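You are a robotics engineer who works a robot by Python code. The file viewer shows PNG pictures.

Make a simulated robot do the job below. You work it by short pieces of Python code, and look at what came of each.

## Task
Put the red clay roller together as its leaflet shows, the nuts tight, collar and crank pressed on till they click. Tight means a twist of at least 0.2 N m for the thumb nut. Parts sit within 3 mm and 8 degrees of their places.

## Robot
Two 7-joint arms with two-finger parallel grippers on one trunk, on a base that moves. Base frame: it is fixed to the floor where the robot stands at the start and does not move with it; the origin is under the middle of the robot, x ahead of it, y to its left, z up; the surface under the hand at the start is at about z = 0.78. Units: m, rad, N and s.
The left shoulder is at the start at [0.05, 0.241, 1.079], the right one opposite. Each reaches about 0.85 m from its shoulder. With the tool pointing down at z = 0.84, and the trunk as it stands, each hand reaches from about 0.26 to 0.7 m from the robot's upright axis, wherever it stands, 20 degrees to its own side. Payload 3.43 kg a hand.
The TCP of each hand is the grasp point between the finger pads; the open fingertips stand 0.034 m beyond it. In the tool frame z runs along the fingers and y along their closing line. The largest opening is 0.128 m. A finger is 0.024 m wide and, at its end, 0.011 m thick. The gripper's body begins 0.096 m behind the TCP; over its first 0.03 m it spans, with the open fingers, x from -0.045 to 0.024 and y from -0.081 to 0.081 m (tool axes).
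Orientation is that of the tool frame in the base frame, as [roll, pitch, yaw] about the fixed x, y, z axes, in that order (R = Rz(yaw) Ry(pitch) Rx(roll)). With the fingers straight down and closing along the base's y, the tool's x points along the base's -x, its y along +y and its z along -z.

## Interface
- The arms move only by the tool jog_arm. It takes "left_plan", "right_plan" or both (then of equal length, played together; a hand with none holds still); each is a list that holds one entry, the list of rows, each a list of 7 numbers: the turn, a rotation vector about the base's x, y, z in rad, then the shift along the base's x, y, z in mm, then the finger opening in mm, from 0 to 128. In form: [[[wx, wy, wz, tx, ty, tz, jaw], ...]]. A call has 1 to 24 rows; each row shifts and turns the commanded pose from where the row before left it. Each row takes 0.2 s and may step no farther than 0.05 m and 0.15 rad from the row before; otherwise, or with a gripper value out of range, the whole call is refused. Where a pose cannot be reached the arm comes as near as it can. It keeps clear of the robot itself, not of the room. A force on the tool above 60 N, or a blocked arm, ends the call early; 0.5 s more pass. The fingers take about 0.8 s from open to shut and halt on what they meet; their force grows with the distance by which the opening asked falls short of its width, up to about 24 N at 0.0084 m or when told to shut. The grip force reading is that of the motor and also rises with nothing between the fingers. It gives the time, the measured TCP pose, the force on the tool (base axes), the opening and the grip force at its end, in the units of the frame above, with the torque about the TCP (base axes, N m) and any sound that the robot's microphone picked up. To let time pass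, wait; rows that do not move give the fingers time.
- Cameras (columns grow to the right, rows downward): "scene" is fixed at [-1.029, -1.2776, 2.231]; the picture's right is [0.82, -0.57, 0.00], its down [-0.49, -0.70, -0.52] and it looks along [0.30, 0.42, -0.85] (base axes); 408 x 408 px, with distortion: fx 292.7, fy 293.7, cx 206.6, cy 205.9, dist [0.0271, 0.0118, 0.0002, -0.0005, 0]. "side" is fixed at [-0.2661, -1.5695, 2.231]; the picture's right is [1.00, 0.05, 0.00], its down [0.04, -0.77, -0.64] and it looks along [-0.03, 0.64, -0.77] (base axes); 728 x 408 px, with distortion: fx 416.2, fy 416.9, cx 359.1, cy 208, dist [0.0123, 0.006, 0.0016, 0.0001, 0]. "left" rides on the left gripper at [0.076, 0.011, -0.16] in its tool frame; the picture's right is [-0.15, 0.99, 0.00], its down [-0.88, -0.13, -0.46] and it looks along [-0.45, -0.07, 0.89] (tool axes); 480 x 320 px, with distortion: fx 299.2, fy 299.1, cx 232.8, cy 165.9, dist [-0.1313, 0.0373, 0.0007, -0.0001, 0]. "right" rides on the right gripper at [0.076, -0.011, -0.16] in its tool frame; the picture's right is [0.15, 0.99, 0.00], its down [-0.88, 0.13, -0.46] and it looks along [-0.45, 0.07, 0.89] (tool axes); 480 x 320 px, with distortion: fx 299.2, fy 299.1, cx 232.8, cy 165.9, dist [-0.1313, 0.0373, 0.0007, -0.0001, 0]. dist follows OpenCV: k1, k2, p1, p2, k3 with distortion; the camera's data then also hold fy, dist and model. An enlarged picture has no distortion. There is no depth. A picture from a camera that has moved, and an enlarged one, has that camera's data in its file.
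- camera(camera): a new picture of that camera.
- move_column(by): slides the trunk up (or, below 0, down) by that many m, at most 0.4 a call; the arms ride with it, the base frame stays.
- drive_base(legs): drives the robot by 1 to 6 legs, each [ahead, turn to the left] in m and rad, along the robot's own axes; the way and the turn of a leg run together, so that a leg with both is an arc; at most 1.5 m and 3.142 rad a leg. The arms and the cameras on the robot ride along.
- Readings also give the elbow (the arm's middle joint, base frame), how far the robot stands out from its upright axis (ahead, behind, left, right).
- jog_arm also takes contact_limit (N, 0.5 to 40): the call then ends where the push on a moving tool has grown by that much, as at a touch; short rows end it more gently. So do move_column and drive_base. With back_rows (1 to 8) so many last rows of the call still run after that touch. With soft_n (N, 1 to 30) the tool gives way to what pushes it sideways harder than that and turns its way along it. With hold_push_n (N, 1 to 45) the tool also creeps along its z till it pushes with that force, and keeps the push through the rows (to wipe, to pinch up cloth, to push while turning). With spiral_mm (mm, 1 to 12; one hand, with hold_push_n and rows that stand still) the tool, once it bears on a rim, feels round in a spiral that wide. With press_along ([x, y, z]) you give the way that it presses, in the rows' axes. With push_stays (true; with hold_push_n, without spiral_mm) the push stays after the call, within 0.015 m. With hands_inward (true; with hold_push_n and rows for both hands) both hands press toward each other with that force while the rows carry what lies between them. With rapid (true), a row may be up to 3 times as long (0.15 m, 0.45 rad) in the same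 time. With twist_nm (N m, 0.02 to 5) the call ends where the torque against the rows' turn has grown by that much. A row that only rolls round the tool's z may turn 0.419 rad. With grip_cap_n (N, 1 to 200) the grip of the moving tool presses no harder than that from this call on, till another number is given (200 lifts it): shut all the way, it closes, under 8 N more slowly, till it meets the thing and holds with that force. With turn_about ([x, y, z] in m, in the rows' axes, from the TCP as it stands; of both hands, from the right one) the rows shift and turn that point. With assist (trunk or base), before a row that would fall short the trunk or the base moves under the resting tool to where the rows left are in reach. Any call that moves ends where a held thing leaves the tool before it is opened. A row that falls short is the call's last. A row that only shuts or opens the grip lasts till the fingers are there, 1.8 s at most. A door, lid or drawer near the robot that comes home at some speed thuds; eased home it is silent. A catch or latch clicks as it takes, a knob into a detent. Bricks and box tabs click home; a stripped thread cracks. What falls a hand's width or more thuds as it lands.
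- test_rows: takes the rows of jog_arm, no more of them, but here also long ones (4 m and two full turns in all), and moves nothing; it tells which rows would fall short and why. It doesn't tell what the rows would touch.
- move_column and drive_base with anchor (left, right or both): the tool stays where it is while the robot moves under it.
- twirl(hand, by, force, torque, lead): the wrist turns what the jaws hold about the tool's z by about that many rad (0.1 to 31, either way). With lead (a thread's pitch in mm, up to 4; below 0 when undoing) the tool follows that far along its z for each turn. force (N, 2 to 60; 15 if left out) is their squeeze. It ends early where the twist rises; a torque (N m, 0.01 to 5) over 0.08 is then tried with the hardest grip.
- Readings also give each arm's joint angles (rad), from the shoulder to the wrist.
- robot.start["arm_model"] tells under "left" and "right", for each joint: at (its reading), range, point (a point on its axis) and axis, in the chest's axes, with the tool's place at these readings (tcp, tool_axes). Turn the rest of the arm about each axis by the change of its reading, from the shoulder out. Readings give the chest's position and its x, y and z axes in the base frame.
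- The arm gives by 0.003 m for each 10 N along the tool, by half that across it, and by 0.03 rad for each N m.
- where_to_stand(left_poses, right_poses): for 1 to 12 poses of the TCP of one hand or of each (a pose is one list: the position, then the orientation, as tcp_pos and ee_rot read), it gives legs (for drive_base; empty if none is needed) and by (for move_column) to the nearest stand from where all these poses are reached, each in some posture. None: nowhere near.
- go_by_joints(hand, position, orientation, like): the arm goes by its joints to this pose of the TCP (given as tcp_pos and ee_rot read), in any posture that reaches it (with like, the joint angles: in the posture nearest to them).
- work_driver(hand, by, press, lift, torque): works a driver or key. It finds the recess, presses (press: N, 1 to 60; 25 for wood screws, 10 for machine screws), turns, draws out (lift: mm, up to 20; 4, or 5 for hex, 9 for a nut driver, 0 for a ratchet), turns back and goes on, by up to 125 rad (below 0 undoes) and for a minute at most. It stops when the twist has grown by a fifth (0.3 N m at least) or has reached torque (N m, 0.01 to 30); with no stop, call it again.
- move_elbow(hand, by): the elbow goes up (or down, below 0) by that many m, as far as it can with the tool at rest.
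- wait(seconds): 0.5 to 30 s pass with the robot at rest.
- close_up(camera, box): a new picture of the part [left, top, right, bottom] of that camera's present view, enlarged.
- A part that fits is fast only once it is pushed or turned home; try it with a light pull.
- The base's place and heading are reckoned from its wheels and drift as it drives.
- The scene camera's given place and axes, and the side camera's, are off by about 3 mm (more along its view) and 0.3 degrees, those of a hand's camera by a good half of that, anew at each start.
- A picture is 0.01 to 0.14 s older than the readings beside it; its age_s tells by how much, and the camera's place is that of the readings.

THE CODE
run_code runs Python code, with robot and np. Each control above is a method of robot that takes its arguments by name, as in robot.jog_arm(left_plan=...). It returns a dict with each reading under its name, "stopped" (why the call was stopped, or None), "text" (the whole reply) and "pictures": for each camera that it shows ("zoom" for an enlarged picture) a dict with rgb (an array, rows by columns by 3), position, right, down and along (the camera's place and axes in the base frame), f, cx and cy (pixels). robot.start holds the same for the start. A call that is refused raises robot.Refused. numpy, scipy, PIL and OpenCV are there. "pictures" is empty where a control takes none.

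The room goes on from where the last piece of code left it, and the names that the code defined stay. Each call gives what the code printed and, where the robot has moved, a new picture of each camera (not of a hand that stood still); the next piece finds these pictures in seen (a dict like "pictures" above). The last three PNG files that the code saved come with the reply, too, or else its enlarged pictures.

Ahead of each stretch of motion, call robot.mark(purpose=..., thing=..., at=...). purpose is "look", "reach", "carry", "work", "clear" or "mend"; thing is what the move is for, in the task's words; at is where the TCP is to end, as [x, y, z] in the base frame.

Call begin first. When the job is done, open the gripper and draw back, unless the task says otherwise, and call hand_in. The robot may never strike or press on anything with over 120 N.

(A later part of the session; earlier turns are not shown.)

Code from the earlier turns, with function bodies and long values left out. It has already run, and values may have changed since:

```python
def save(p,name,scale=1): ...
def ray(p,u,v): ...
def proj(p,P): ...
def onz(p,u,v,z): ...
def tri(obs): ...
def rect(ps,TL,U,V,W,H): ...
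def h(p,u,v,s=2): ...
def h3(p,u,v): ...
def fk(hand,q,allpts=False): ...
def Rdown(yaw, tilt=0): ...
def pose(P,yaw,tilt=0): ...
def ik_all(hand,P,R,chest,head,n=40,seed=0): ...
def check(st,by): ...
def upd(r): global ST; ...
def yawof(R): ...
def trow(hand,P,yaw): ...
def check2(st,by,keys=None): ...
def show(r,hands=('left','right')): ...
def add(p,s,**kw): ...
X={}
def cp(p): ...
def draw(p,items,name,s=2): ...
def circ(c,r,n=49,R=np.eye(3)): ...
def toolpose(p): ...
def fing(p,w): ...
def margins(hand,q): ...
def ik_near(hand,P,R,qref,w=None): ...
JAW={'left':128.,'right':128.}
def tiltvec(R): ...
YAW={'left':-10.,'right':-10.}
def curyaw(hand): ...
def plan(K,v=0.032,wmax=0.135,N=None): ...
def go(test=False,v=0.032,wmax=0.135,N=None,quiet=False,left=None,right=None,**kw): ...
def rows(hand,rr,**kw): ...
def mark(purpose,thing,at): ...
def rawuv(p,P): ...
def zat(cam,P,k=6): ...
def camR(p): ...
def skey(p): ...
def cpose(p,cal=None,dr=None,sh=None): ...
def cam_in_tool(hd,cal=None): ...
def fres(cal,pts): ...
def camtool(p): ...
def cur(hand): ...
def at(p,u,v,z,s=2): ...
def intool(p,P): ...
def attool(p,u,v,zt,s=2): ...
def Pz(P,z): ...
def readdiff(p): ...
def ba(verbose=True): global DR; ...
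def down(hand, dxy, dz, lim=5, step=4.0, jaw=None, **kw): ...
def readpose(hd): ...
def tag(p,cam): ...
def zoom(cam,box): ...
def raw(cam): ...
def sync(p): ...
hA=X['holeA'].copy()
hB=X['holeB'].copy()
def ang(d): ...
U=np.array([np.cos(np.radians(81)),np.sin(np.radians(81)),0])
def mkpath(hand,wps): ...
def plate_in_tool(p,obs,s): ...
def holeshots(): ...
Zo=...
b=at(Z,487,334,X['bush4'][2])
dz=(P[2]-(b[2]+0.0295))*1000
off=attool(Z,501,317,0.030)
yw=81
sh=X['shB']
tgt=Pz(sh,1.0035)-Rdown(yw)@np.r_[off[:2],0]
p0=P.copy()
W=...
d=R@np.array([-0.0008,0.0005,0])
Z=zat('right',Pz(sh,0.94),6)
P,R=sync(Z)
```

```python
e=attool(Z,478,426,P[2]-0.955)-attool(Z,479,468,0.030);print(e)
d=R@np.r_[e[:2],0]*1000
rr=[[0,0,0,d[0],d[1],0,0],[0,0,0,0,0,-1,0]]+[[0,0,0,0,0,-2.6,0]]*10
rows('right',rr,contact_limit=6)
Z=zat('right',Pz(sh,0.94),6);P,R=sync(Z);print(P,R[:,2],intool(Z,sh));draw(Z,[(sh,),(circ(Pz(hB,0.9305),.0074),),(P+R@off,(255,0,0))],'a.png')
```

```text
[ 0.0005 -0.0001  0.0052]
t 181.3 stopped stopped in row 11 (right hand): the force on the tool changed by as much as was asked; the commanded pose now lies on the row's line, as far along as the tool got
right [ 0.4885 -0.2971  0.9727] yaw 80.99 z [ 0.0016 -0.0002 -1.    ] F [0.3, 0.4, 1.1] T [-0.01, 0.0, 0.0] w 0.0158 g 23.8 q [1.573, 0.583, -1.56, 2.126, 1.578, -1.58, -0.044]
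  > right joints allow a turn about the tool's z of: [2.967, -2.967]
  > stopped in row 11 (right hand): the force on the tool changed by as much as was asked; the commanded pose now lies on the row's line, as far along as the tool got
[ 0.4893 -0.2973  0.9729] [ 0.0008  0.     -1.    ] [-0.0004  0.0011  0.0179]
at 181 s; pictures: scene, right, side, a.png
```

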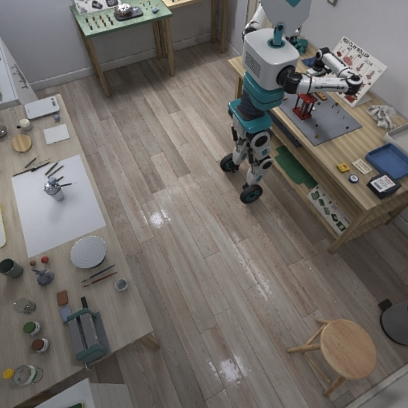

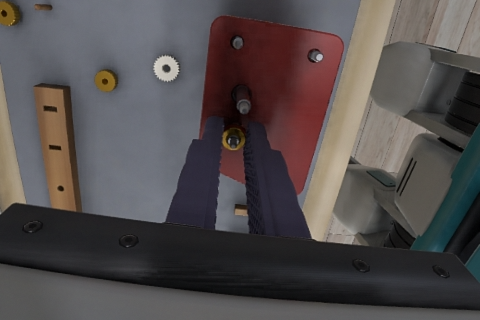

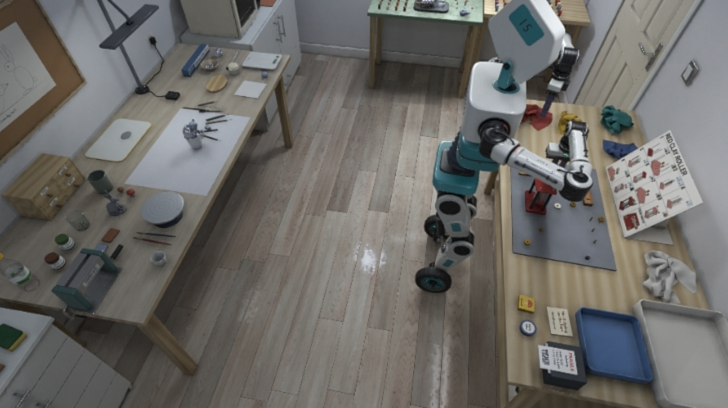

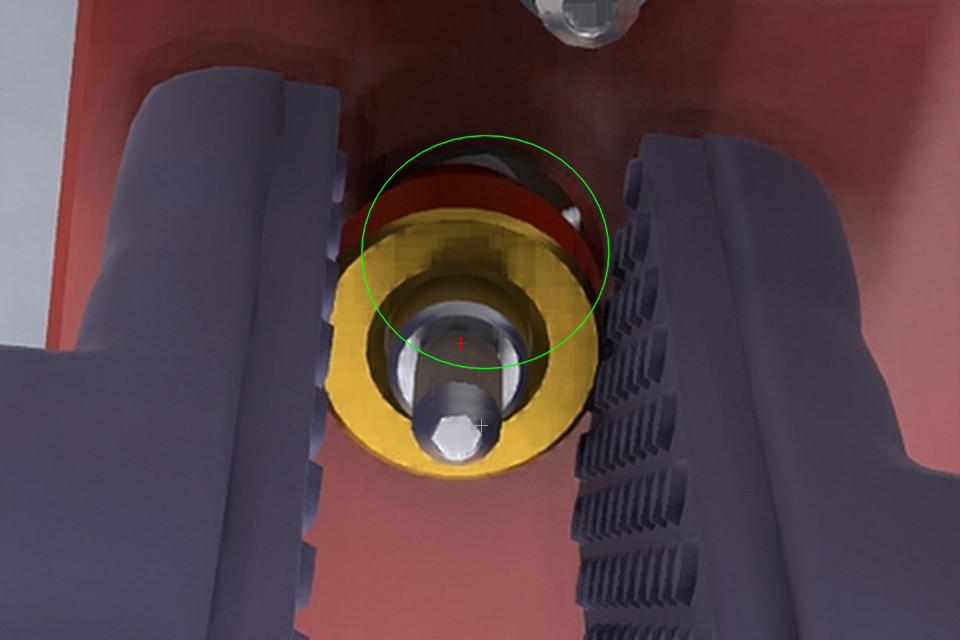

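```python
e=intool(Z,at(Z,483,257,0.9305))-attool(Z,458,346,0.030);print(e)
d=R@np.r_[e[:2],0]*1000
rr=[[0,0,0,d[0],d[1],0,0],[0,0,0,0,0,-1,0]]+[[0,0,0,0,0,-2.2,0]]*4
rows('right',rr,contact_limit=6)
Z=zat('right',Pz(sh,0.94),6);P,R=sync(Z);print(P,R[:,2],intool(Z,sh));draw(Z,[(sh,),(circ(Pz(hB,0.9305),.0074),),(P+R@off,(255,0,0))],'a.png')
Zo=zat('left',Pz(hB,0.94),6);save(Zo,'b.png',2)
```

```text
[0.0009 0.0014 0.0124]
t 183.3 stopped stopped in row 6 (right hand): the force on the tool changed by as much as was asked; the commanded pose now lies on the row's line, as far along as the tool got
right [ 0.4871 -0.297   0.9655] yaw 80.99 z [-0.0006  0.0001 -1.    ] F [0.3, -0.3, 0.7] T [-0.04, -0.02, -0.02] w 0.0158 g 24.1 q [1.56, 0.583, -1.571, 2.131, 1.56, -1.571, -0.038]
  > right joints allow a turn about the tool's z of: [2.967, -2.967]
  > stopped in row 6 (right hand): the force on the tool changed by as much as was asked; the commanded pose now lies on the row's line, as far along as the tool got
[ 0.4878 -0.2968  0.9653] [-0.0001  0.0004 -1.    ] [-0.0001 -0.0005  0.0103]
at 183 s; pictures: scene, right, side, a.png, b.png
```

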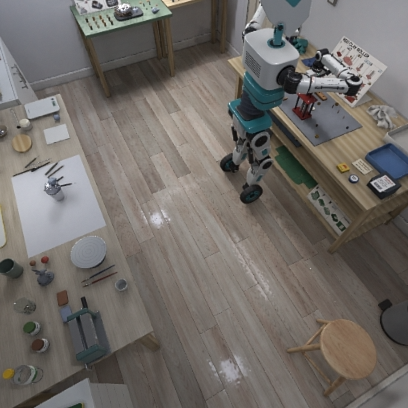

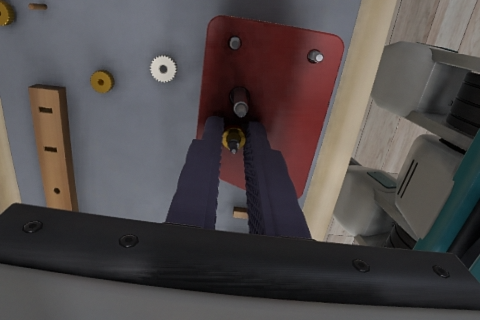

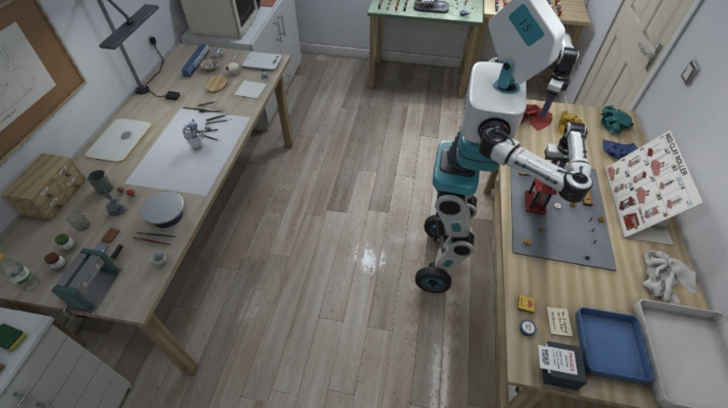

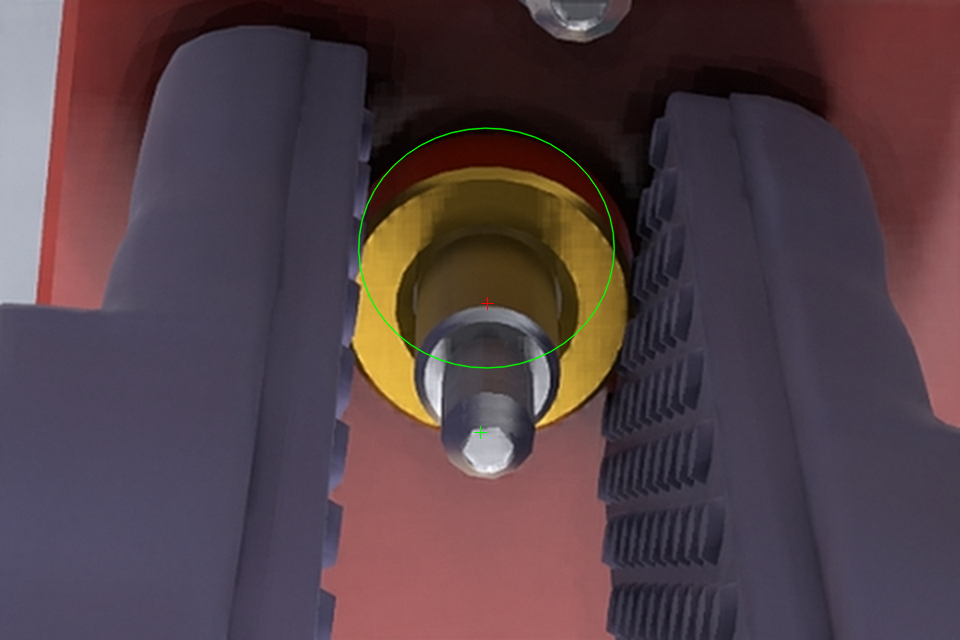

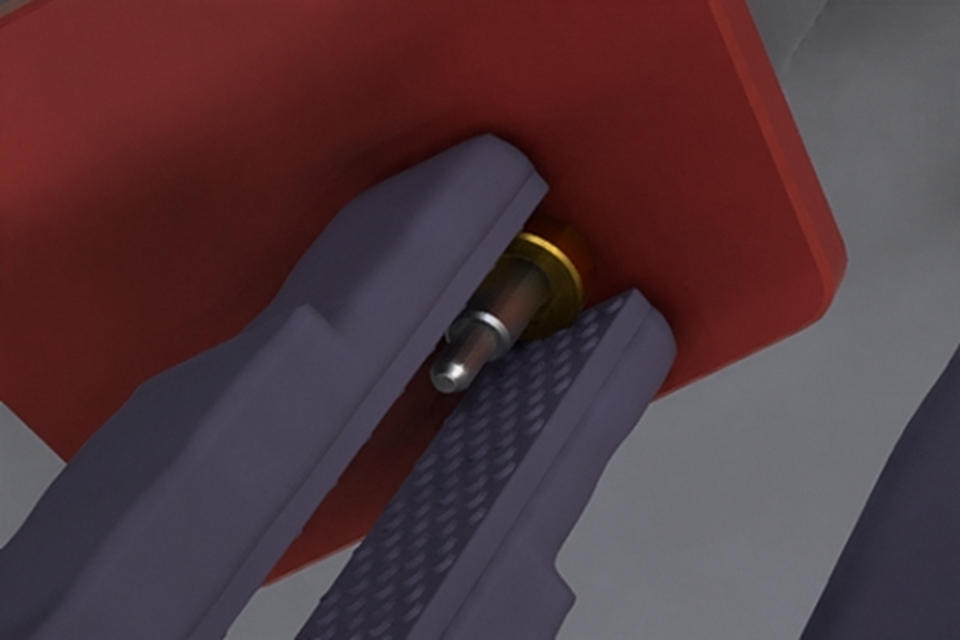

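```python
p0=P.copy();mark('clear','third bush',Pz(p0,1.02))
rows('right',[[0,0,0,0,0,0,26]]);sync(raw('right'));b=X['bush3']
mark('reach','fourth bush',Pz(b,0.832))
W=dict(right=[(Pz(p0,0.995),81,27),(Pz(p0-0.02*U,1.022),81,28),(Pz((p0+b)/2-0.025*U,1.01),81,28),(Pz(b-0.004*U,0.93),81,28),(Pz(b,0.875),81,28),(Pz(b,0.855),81,28)])
if go(test=True,**W):
    go(**W)
    Z=zat('right',b,4);P,R=sync(Z);print(P,R[:,2]);draw(Z,[(circ(b,.008),),(b,)],'a.png')
    Zo=zat('left',Pz(hB,0.93),4);draw(Zo,[(X[k],) for k in('rod1t','rod2t','rod3t','shA','shB')]+[(circ(Pz(hA,0.9305),.0074),),(circ(Pz(hB,0.936),.008),)],'b.png',3)
```

```text
t 184.1 stopped None
right [ 0.4875 -0.2971  0.965 ] yaw 81.05 z [-0.0006  0.0001 -1.    ] F [0.5, 0.0, -0.6] T [0.0, 0.0, -0.01] w 0.0256 g 0.0 q [1.559, 0.583, -1.571, 2.133, 1.557, -1.569, -0.037]
  > right joints allow a turn about the tool's z of: [2.967, -2.967]
13 rows: every row is in reach
t 187.2 stopped None
right [ 0.46   -0.4594  0.8534] yaw 80.99 z [ 0.0016 -0.0002 -1.    ] F [-1.0, 0.0, -0.4] T [-0.03, 0.0, 0.02] w 0.028 g 0.1 q [1.318, 1.115, -1.702, 2.173, 1.269, -1.342, -0.487]
  > right joints allow a turn about the tool's z of: [3.491, -2.443]
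[ 0.4602 -0.4591  0.8533] [ 0.0014  0.0003 -1.    ]
at 187 s; pictures: scene, right, side, a.png, b.png
```

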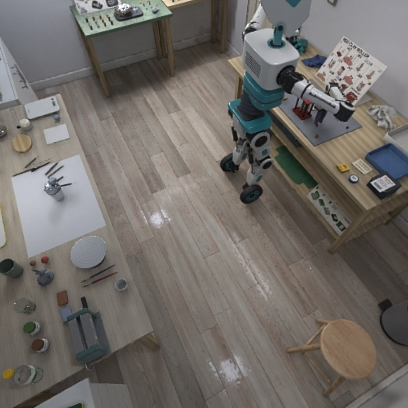

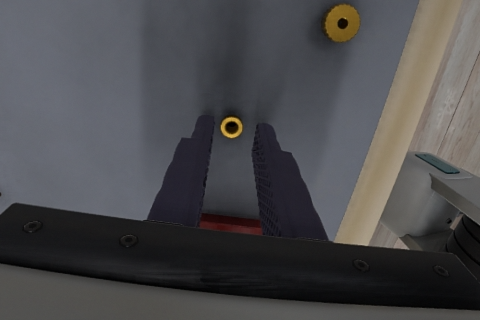

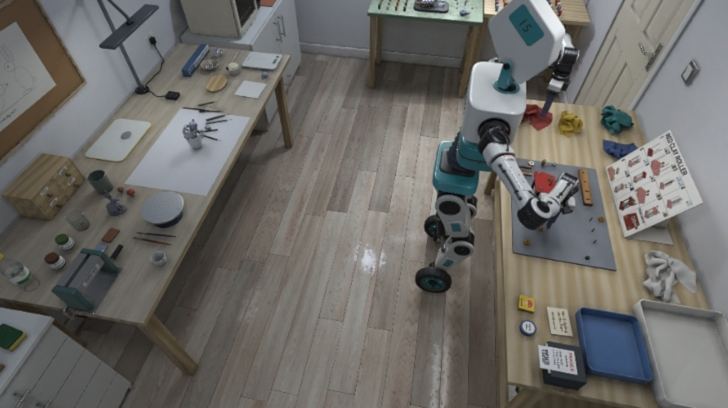

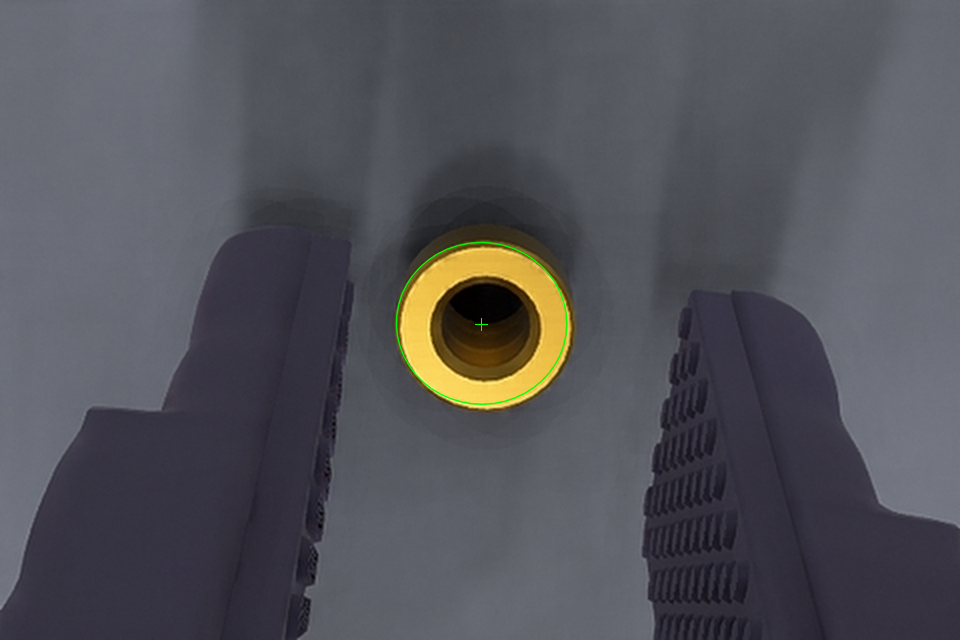

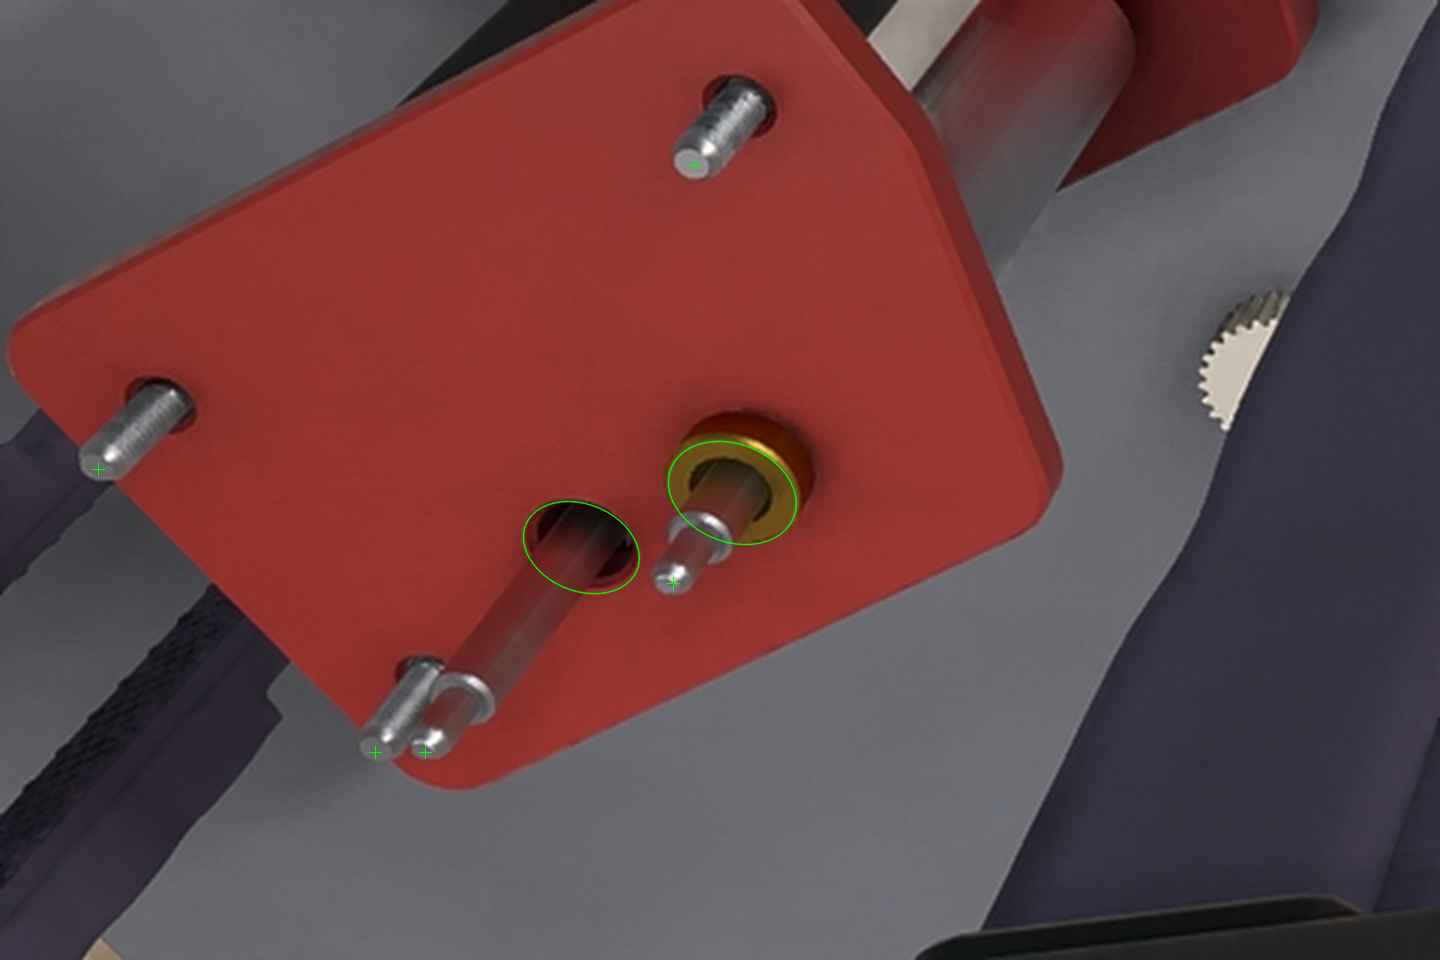

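```python
print({k:np.round(v,4).tolist() for k,v in X.items()})
print(YAW,JAW)
Z=zat('right',X['bush3'],4)
save(Z,'a.png',2)
```

```text
{'holeA': [0.4833, -0.3247, 0.8048], 'holeB': [0.4878, -0.2973, 0.8046], 'rod2t': [0.4862, -0.3588, 0.9444], 'rod3t': [0.4514, -0.2582, 0.944], 'gear1': [0.5628, -0.3231, 0.7985], 'tpA': [0.5832, -0.4245, 0.7965], 'tpB': [0.5733, -0.4503, 0.7965], 'tp2': [0.5875, -0.3906, 0.7965], 'tp3': [0.6006, -0.4962, 0.7967], 'hub': [0.6111, -0.0571, 0.8013], 'bush1': [0.3551, -0.5116, 0.8024], 'bush2': [0.4089, -0.4811, 0.8021], 'bush3': [0.4622, -0.4594, 0.8023], 'bush4': [0.4906, -0.4839, 0.8021], 'nut1': [0.3882, -0.5322, 0.8032], 'nut2': [0.6328, -0.3123, 0.8028], 'sp1t': [0.6875, -0.393, 0.9062], 'sp2t': [0.6783, -0.4524, 0.9062], 'sp3t': [0.6691, -0.5117, 0.9061], 'collar': [0.6166, -0.5918, 0.7993], 'strip1t': [0.7119, -0.2348, 0.9181], 'strip2t': [0.7043, -0.2843, 0.918], 'tp1': [0.6341, -0.4085, 0.7968], 'gear2': [0.5023, -0.0554, 0.7983], 'knob': [0.5535, -0.0631, 0.8289], 'rod1t': [0.4368, -0.351, 0.9442], 'rolAt': [0.721, -0.1759, 0.9675], 'rolAs': [0.721, -0.1761, 0.9166], 'rolBt': [0.73, -0.1172, 0.953], 'rolBs': [0.7303, -0.1171, 0.9173], 'slotA': [0.4618, -0.3212, 0.8046], 'slotB': [0.4661, -0.294, 0.8046], 'nut3': [0.7327, -0.39, 0.8027], 'shB': [0.4883, -0.2968, 0.955], 'shA': [0.4835, -0.3254, 0.9707]}
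{'left': np.float64(-28.0), 'right': np.float64(81.0)} {'left': 42.0, 'right': 28.0}
at 187 s; pictures: a.png
```

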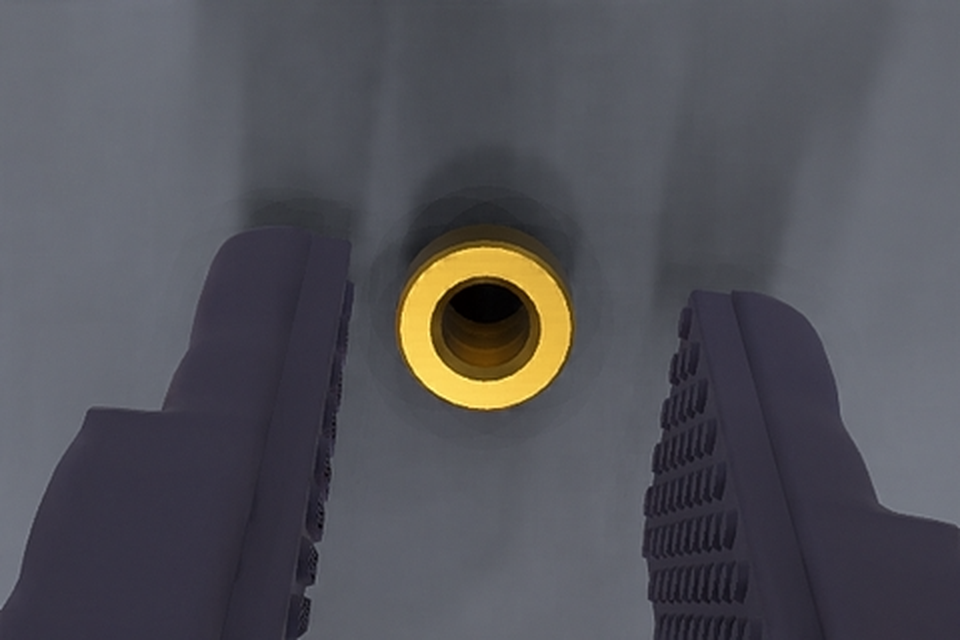

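```python
P,R=sync(Z)
b=at(Z,486,327,X['bush3'][2]);print(b,P,R[:,2])
tip=P+R[:,2]*0.030
e=(b-tip)[:2]*0.8;print(e)
dz=P[2]-(b[2]+0.0295)
mark('reach','fourth bush',[b[0],b[1],b[2]+0.0295])
r=rows('right',[[0,0,0,e[0]*600,e[1]*600,-dz*400,28],[0,0,0,e[0]*400,e[1]*400,-dz*400,27],[0,0,0,0,0,-dz*200,24]])
print(camtool(raw('right'))[0])
r=rows('right',[[0,0,0,0,0,0,0]])
Z=zat('right',X['bush3'],5);save(Z,'a.png',2);print(camtool(Z)[0])
```

```text
[ 0.4618 -0.4591  0.8023] [ 0.4602 -0.4591  0.8533] [ 0.0014  0.0003 -1.    ]
[ 0.0012 -0.    ]
t 188.3 stopped None
right [ 0.4642 -0.46    0.83  ] yaw 80.99 z [-0.0006  0.0001 -1.    ] F [-0.1, -0.4, 0.3] T [0.0, 0.0, 0.0] w 0.0237 g 0.0 q [1.272, 1.089, -1.719, 2.126, 1.225, -1.3, -0.492]
  > right joints allow a turn about the tool's z of: [3.491, -2.443]
[ 0.4637 -0.4602  0.8306]
t 189.1 stopped None
right [ 0.4643 -0.46    0.8299] yaw 80.99 z [-0.0006  0.0001 -1.    ] F [-0.3, 0.3, 0.8] T [-0.03, -0.02, 0.0] w 0.016 g 23.5 q [1.271, 1.089, -1.719, 2.126, 1.225, -1.3, -0.492]
  > right joints allow a turn about the tool's z of: [3.491, -2.443]
[ 0.4638 -0.4602  0.8304]
at 189 s; pictures: scene, right, side, a.png
```

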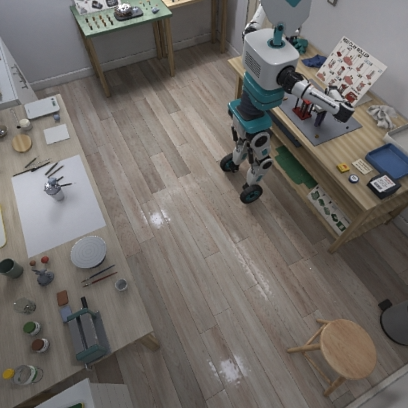

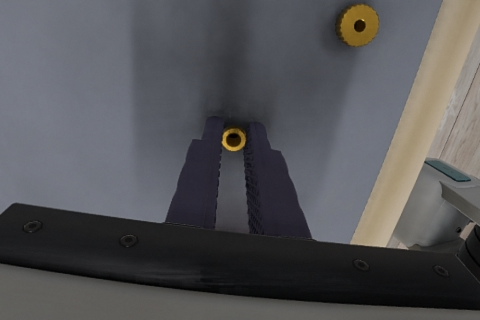

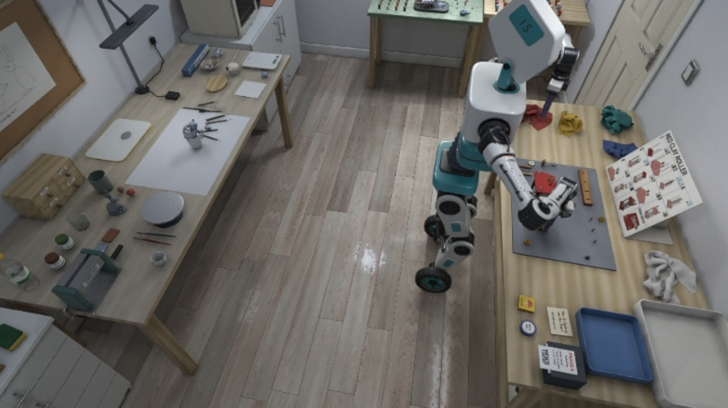

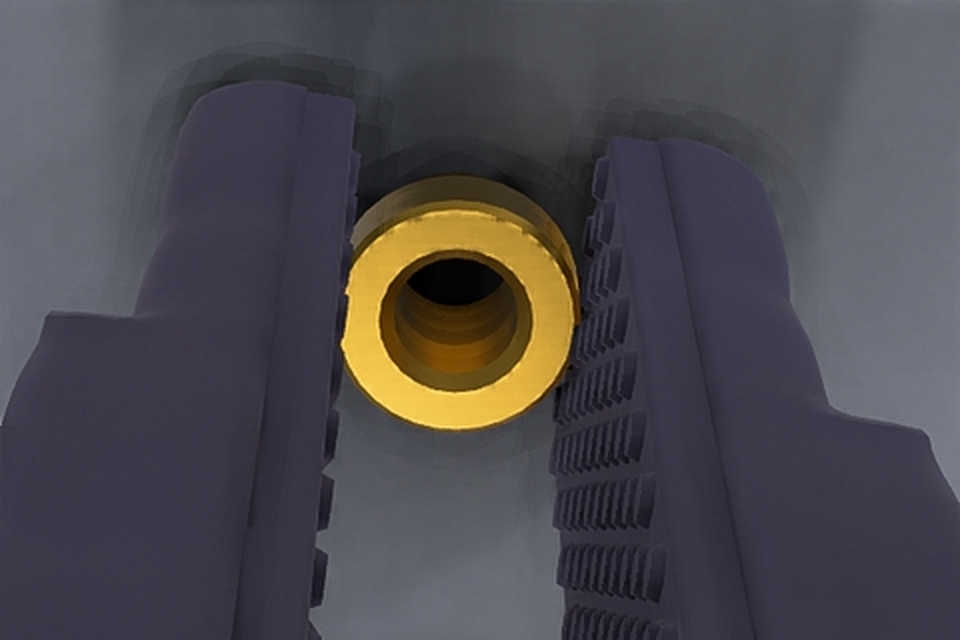

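```python
P,R=sync(Z)
offb=attool(Z,457,320,0.028);print(offb)
tgt=X['shA'].copy()
Rt=Rdown(81)
hov=tgt-Rt@offb;hov[2]=1.017;print(hov)
mark('carry','fourth bush',[hov[0],hov[1],0.965])
wp=[(P+[0,0,0.06],81,0),(np.array([0.468,-0.44,0.99]),81,0),(np.array([0.478,-0.38,1.048]),81,0),(Pz(hov,1.040),81,0)]
if go(right=wp,test=True):
    go(right=wp)
    rows('right',[[0,0,0,0,0,-10,0],[0,0,0,0,0,-7,0],[0,0,0,0,0,-4,0]])
Z=zat('right',X['shA'],5);save(Z,'a.png',2);print(camtool(Z)[0])
ZL=zat('left',Pz(X['shA'],0.96),4);save(ZL,'b.png',2)
```

```text
[-0.0006  0.0001  0.028 ]
[ 0.4835 -0.326   1.017 ]
12 rows: every row is in reach
t 192.0 stopped None
right [ 0.4821 -0.3269  1.0407] yaw 80.99 z [-0.0006  0.0001 -1.    ] F [-0.3, 0.0, -0.5] T [0.01, -0.03, -0.01] w 0.016 g 23.9 q [1.709, 0.679, -1.45, 2.147, 1.777, -1.684, -0.099]
  > right joints allow a turn about the tool's z of: [3.142, -2.793]
t 193.1 stopped None
right [ 0.4833 -0.3275  1.0214] yaw 80.99 z [-0.0006  0.0001 -1.    ] F [-0.8, 0.5, 0.0] T [-0.01, 0.01, -0.02] w 0.016 g 24.1 q [1.669, 0.681, -1.478, 2.157, 1.721, -1.656, -0.098]
  > right joints allow a turn about the tool's z of: [3.142, -2.793]
[ 0.4833 -0.3267  1.0215]
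at 193 s; pictures: scene, right, side, a.png, b.png
```

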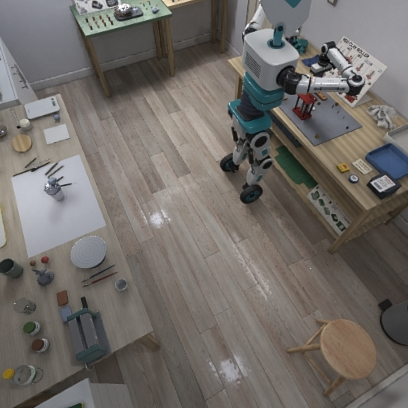

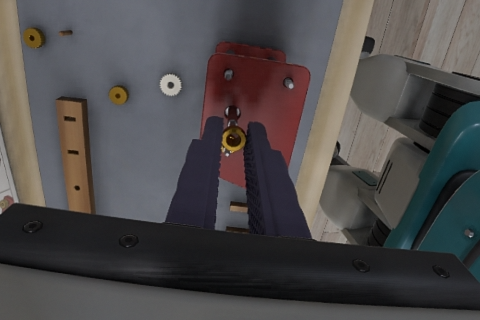

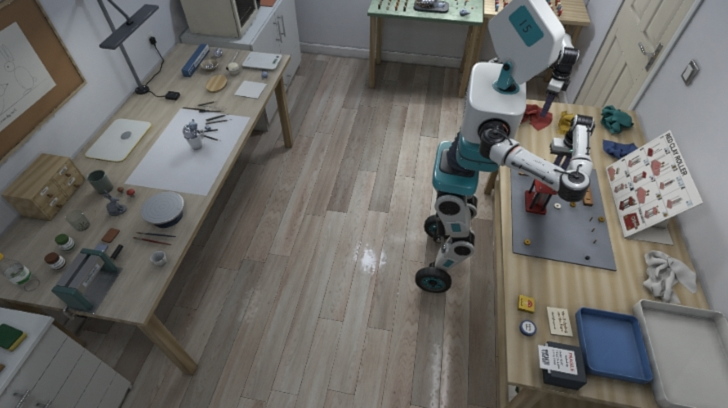

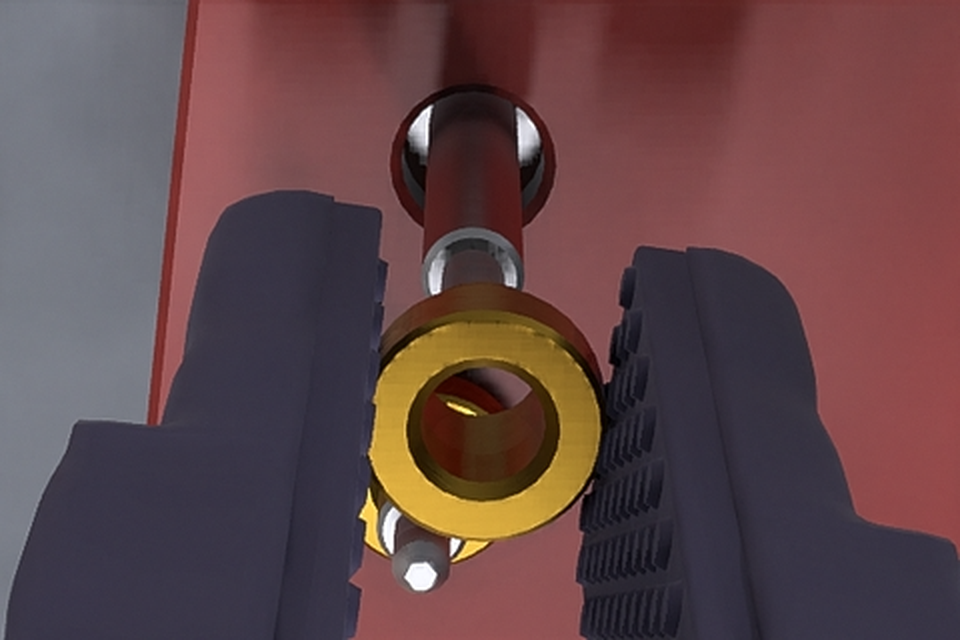

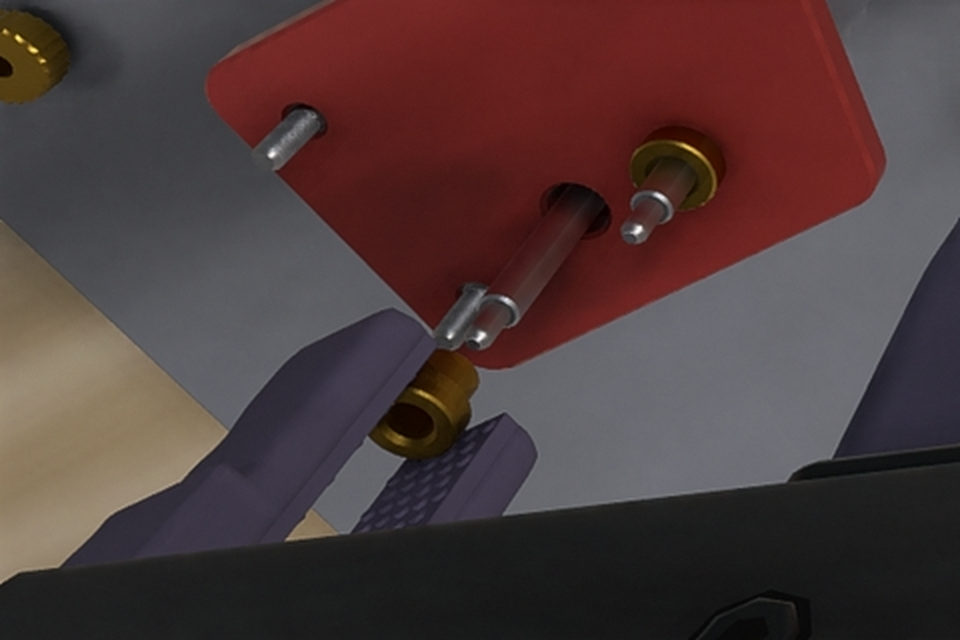

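```python
P,R=sync(Z)
sh=at(Z,473,275,0.9615);ho=at(Z,472.5,161,0.9305)
print(sh,ho,intool(Z,sh),intool(Z,ho),attool(Z,484,428,0.028))
draw(Z,[(circ(sh,0.004),(0,255,0)),(circ(ho,0.0075),(0,255,0)),(circ(P+R@offb,0.0085),(0,255,255))],'a.png',2);
bc=P+R@offb
print('err to shoulder',(sh-bc)[:2],'to hole',(ho-bc)[:2])
```

```text
[ 0.4841 -0.326   0.9615] [ 0.4842 -0.3256  0.9305] [-0.0008 -0.0007  0.06  ] [-0.0012 -0.0008  0.091 ] [-0.0005  0.0001  0.028 ]
err to shoulder [0.0008 0.0001] to hole [0.0009 0.0005]
at 193 s; pictures: a.png
```

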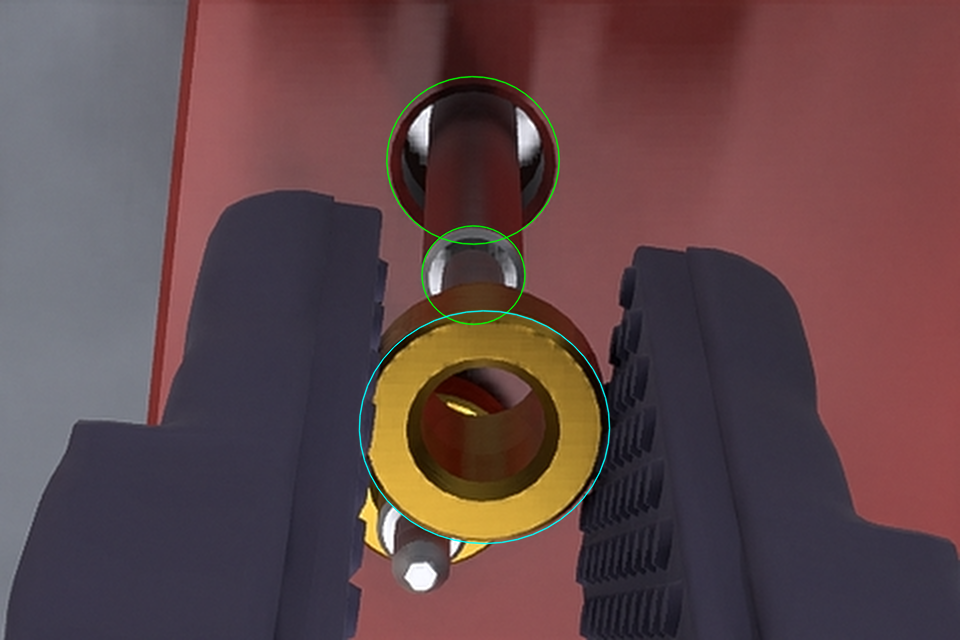

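```python
r=down('right',np.array([0.0006,0.0003]),P[2]-0.9635,lim=5,step=3.2)
Z=zat('right',Pz(X['shA'],cur('right')[0][2]-0.03),5);save(Z,'a.png',2);print(camtool(Z)[0])
ZL=zat('left',Pz(X['shA'],0.95),4);save(ZL,'b.png',2)
```

```text
t 195.2 stopped stopped in row 8 (right hand): the force on the tool changed by as much as was asked; the commanded pose now lies on the row's line, as far along as the tool got
right [ 0.4853 -0.3273  1.0039] yaw 80.99 z [-0.0006  0.0001 -1.    ] F [0.2, 0.1, -0.2] T [0.0, -0.02, -0.02] w 0.016 g 24.0 q [1.634, 0.682, -1.503, 2.157, 1.672, -1.634, -0.105]
  > right joints allow a turn about the tool's z of: [3.142, -2.793]
  > stopped in row 8 (right hand): the force on the tool changed by as much as was asked; the commanded pose now lies on the row's line, as far along as the tool got
cam pose [ 0.4852 -0.3273  1.0042]
[ 0.4852 -0.3273  1.0042]
at 195 s; pictures: scene, right, side, a.png, b.png
```

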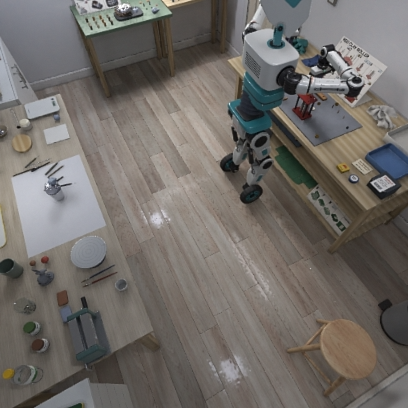

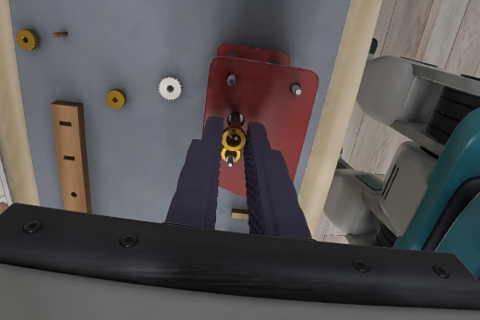

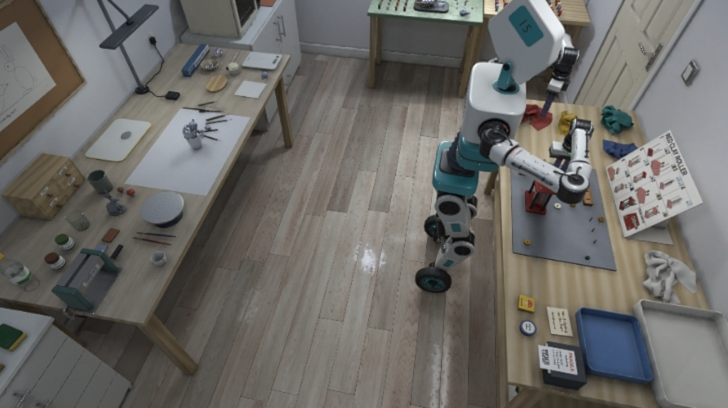

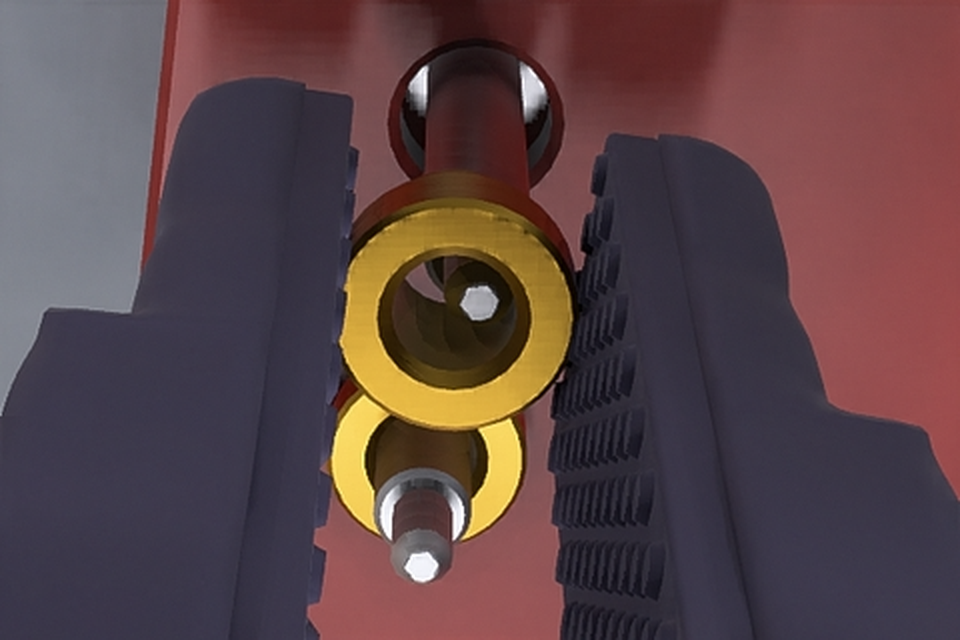

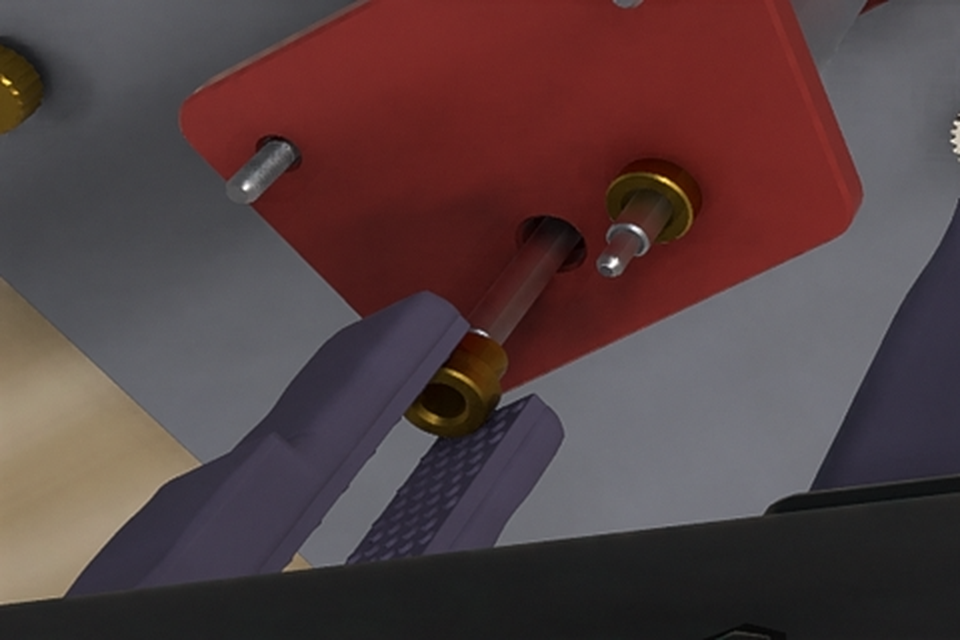

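```python
P,R=sync(Z)
pin=at(Z,479,302,0.9707);ho=at(Z,476.5,122,0.9305);offb=attool(Z,455,317,0.028);bc=P+R@offb
print(pin,ho,bc,(pin-bc)[:2],(ho-bc)[:2])
e=(pin-bc)[:2]
r=rows('right',[[0,0,0,e[0]*900,e[1]*900,0.3,0]])
Z=zat('right',Pz(X['shA'],cur('right')[0][2]-0.03),5);save(Z,'a.png',2);print(camtool(Z)[0])
```

```text
[ 0.4835 -0.3257  0.9707] [ 0.4833 -0.3254  0.9305] [ 0.4852 -0.3268  0.9762] [-0.0017  0.0011] [-0.0019  0.0014]
t 195.5 stopped None
right [ 0.4835 -0.3254  1.0043] yaw 80.99 z [-0.0006  0.0001 -1.    ] F [-0.7, -0.5, -0.5] T [0.02, 0.01, -0.01] w 0.016 g 23.9 q [1.634, 0.681, -1.501, 2.164, 1.672, -1.634, -0.098]
  > right joints allow a turn about the tool's z of: [3.142, -2.793]
[ 0.4827 -0.325   1.0042]
at 196 s; pictures: scene, side, a.png
```

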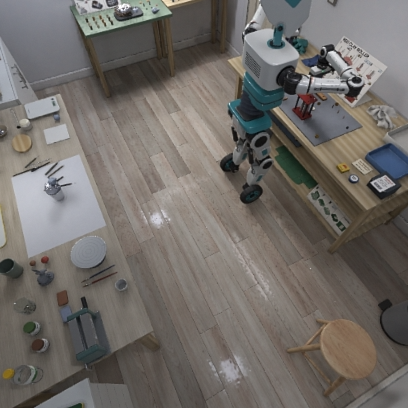

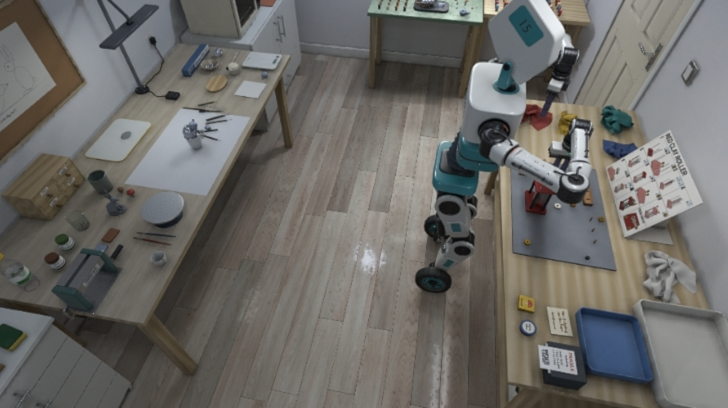

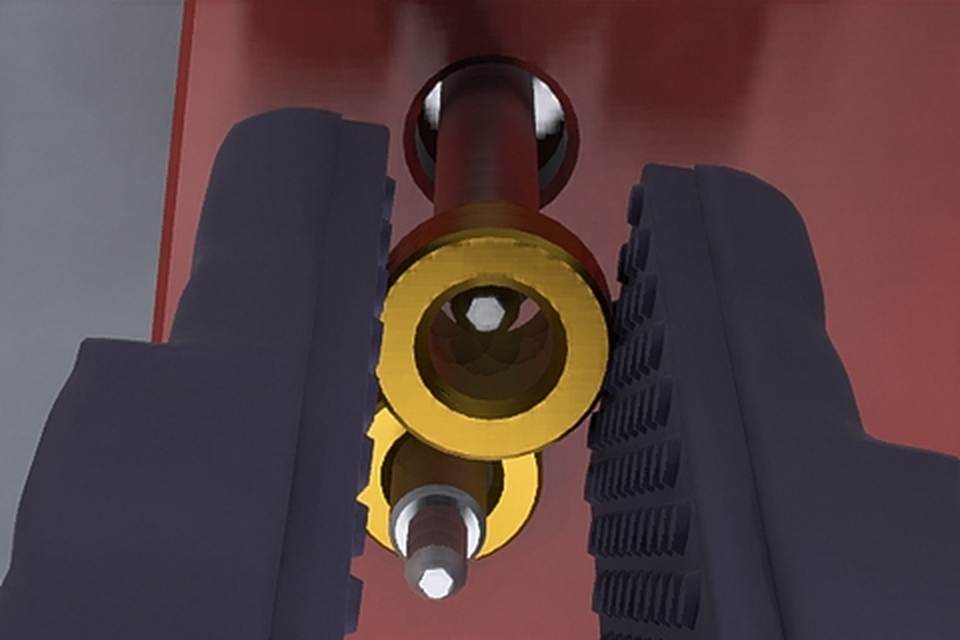

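```python
P,R=sync(Z)
pin=at(Z,486,314,0.9707);ho=at(Z,491,138,0.9305);offb=attool(Z,492,347,0.028);bc=P+R@offb
print((pin-bc)[:2],(ho-bc)[:2])
r=down('right',np.array([0.0001,0.0]),P[2]-0.9625,lim=6,step=3.0)
Z=zat('right',Pz(X['shA'],cur('right')[0][2]-0.03),5);save(Z,'a.png',2);print(camtool(Z)[0])
ZL=zat('left',Pz(X['shA'],0.95),4);save(ZL,'b.png',2)
```

```text
[ 0.0004 -0.0002] [-0.      0.0002]
t 199.1 stopped stopped in row 14 (right hand): the force on the tool changed by as much as was asked; the commanded pose now lies on the row's line, as far along as the tool got
right [ 0.4826 -0.3263  0.9646] yaw 80.99 z [-0.0006  0.0001 -1.    ] F [-0.1, 0.7, 0.9] T [0.0, 0.0, 0.04] w 0.016 g 24.1 q [1.555, 0.684, -1.557, 2.173, 1.562, -1.581, -0.096]
  > right joints allow a turn about the tool's z of: [2.967, -2.793]
  > stopped in row 14 (right hand): the force on the tool changed by as much as was asked; the commanded pose now lies on the row's line, as far along as the tool got
cam pose [ 0.4831 -0.3264  0.9652]
[ 0.4831 -0.3264  0.9652]
at 199 s; pictures: scene, right, side, a.png, b.png
```

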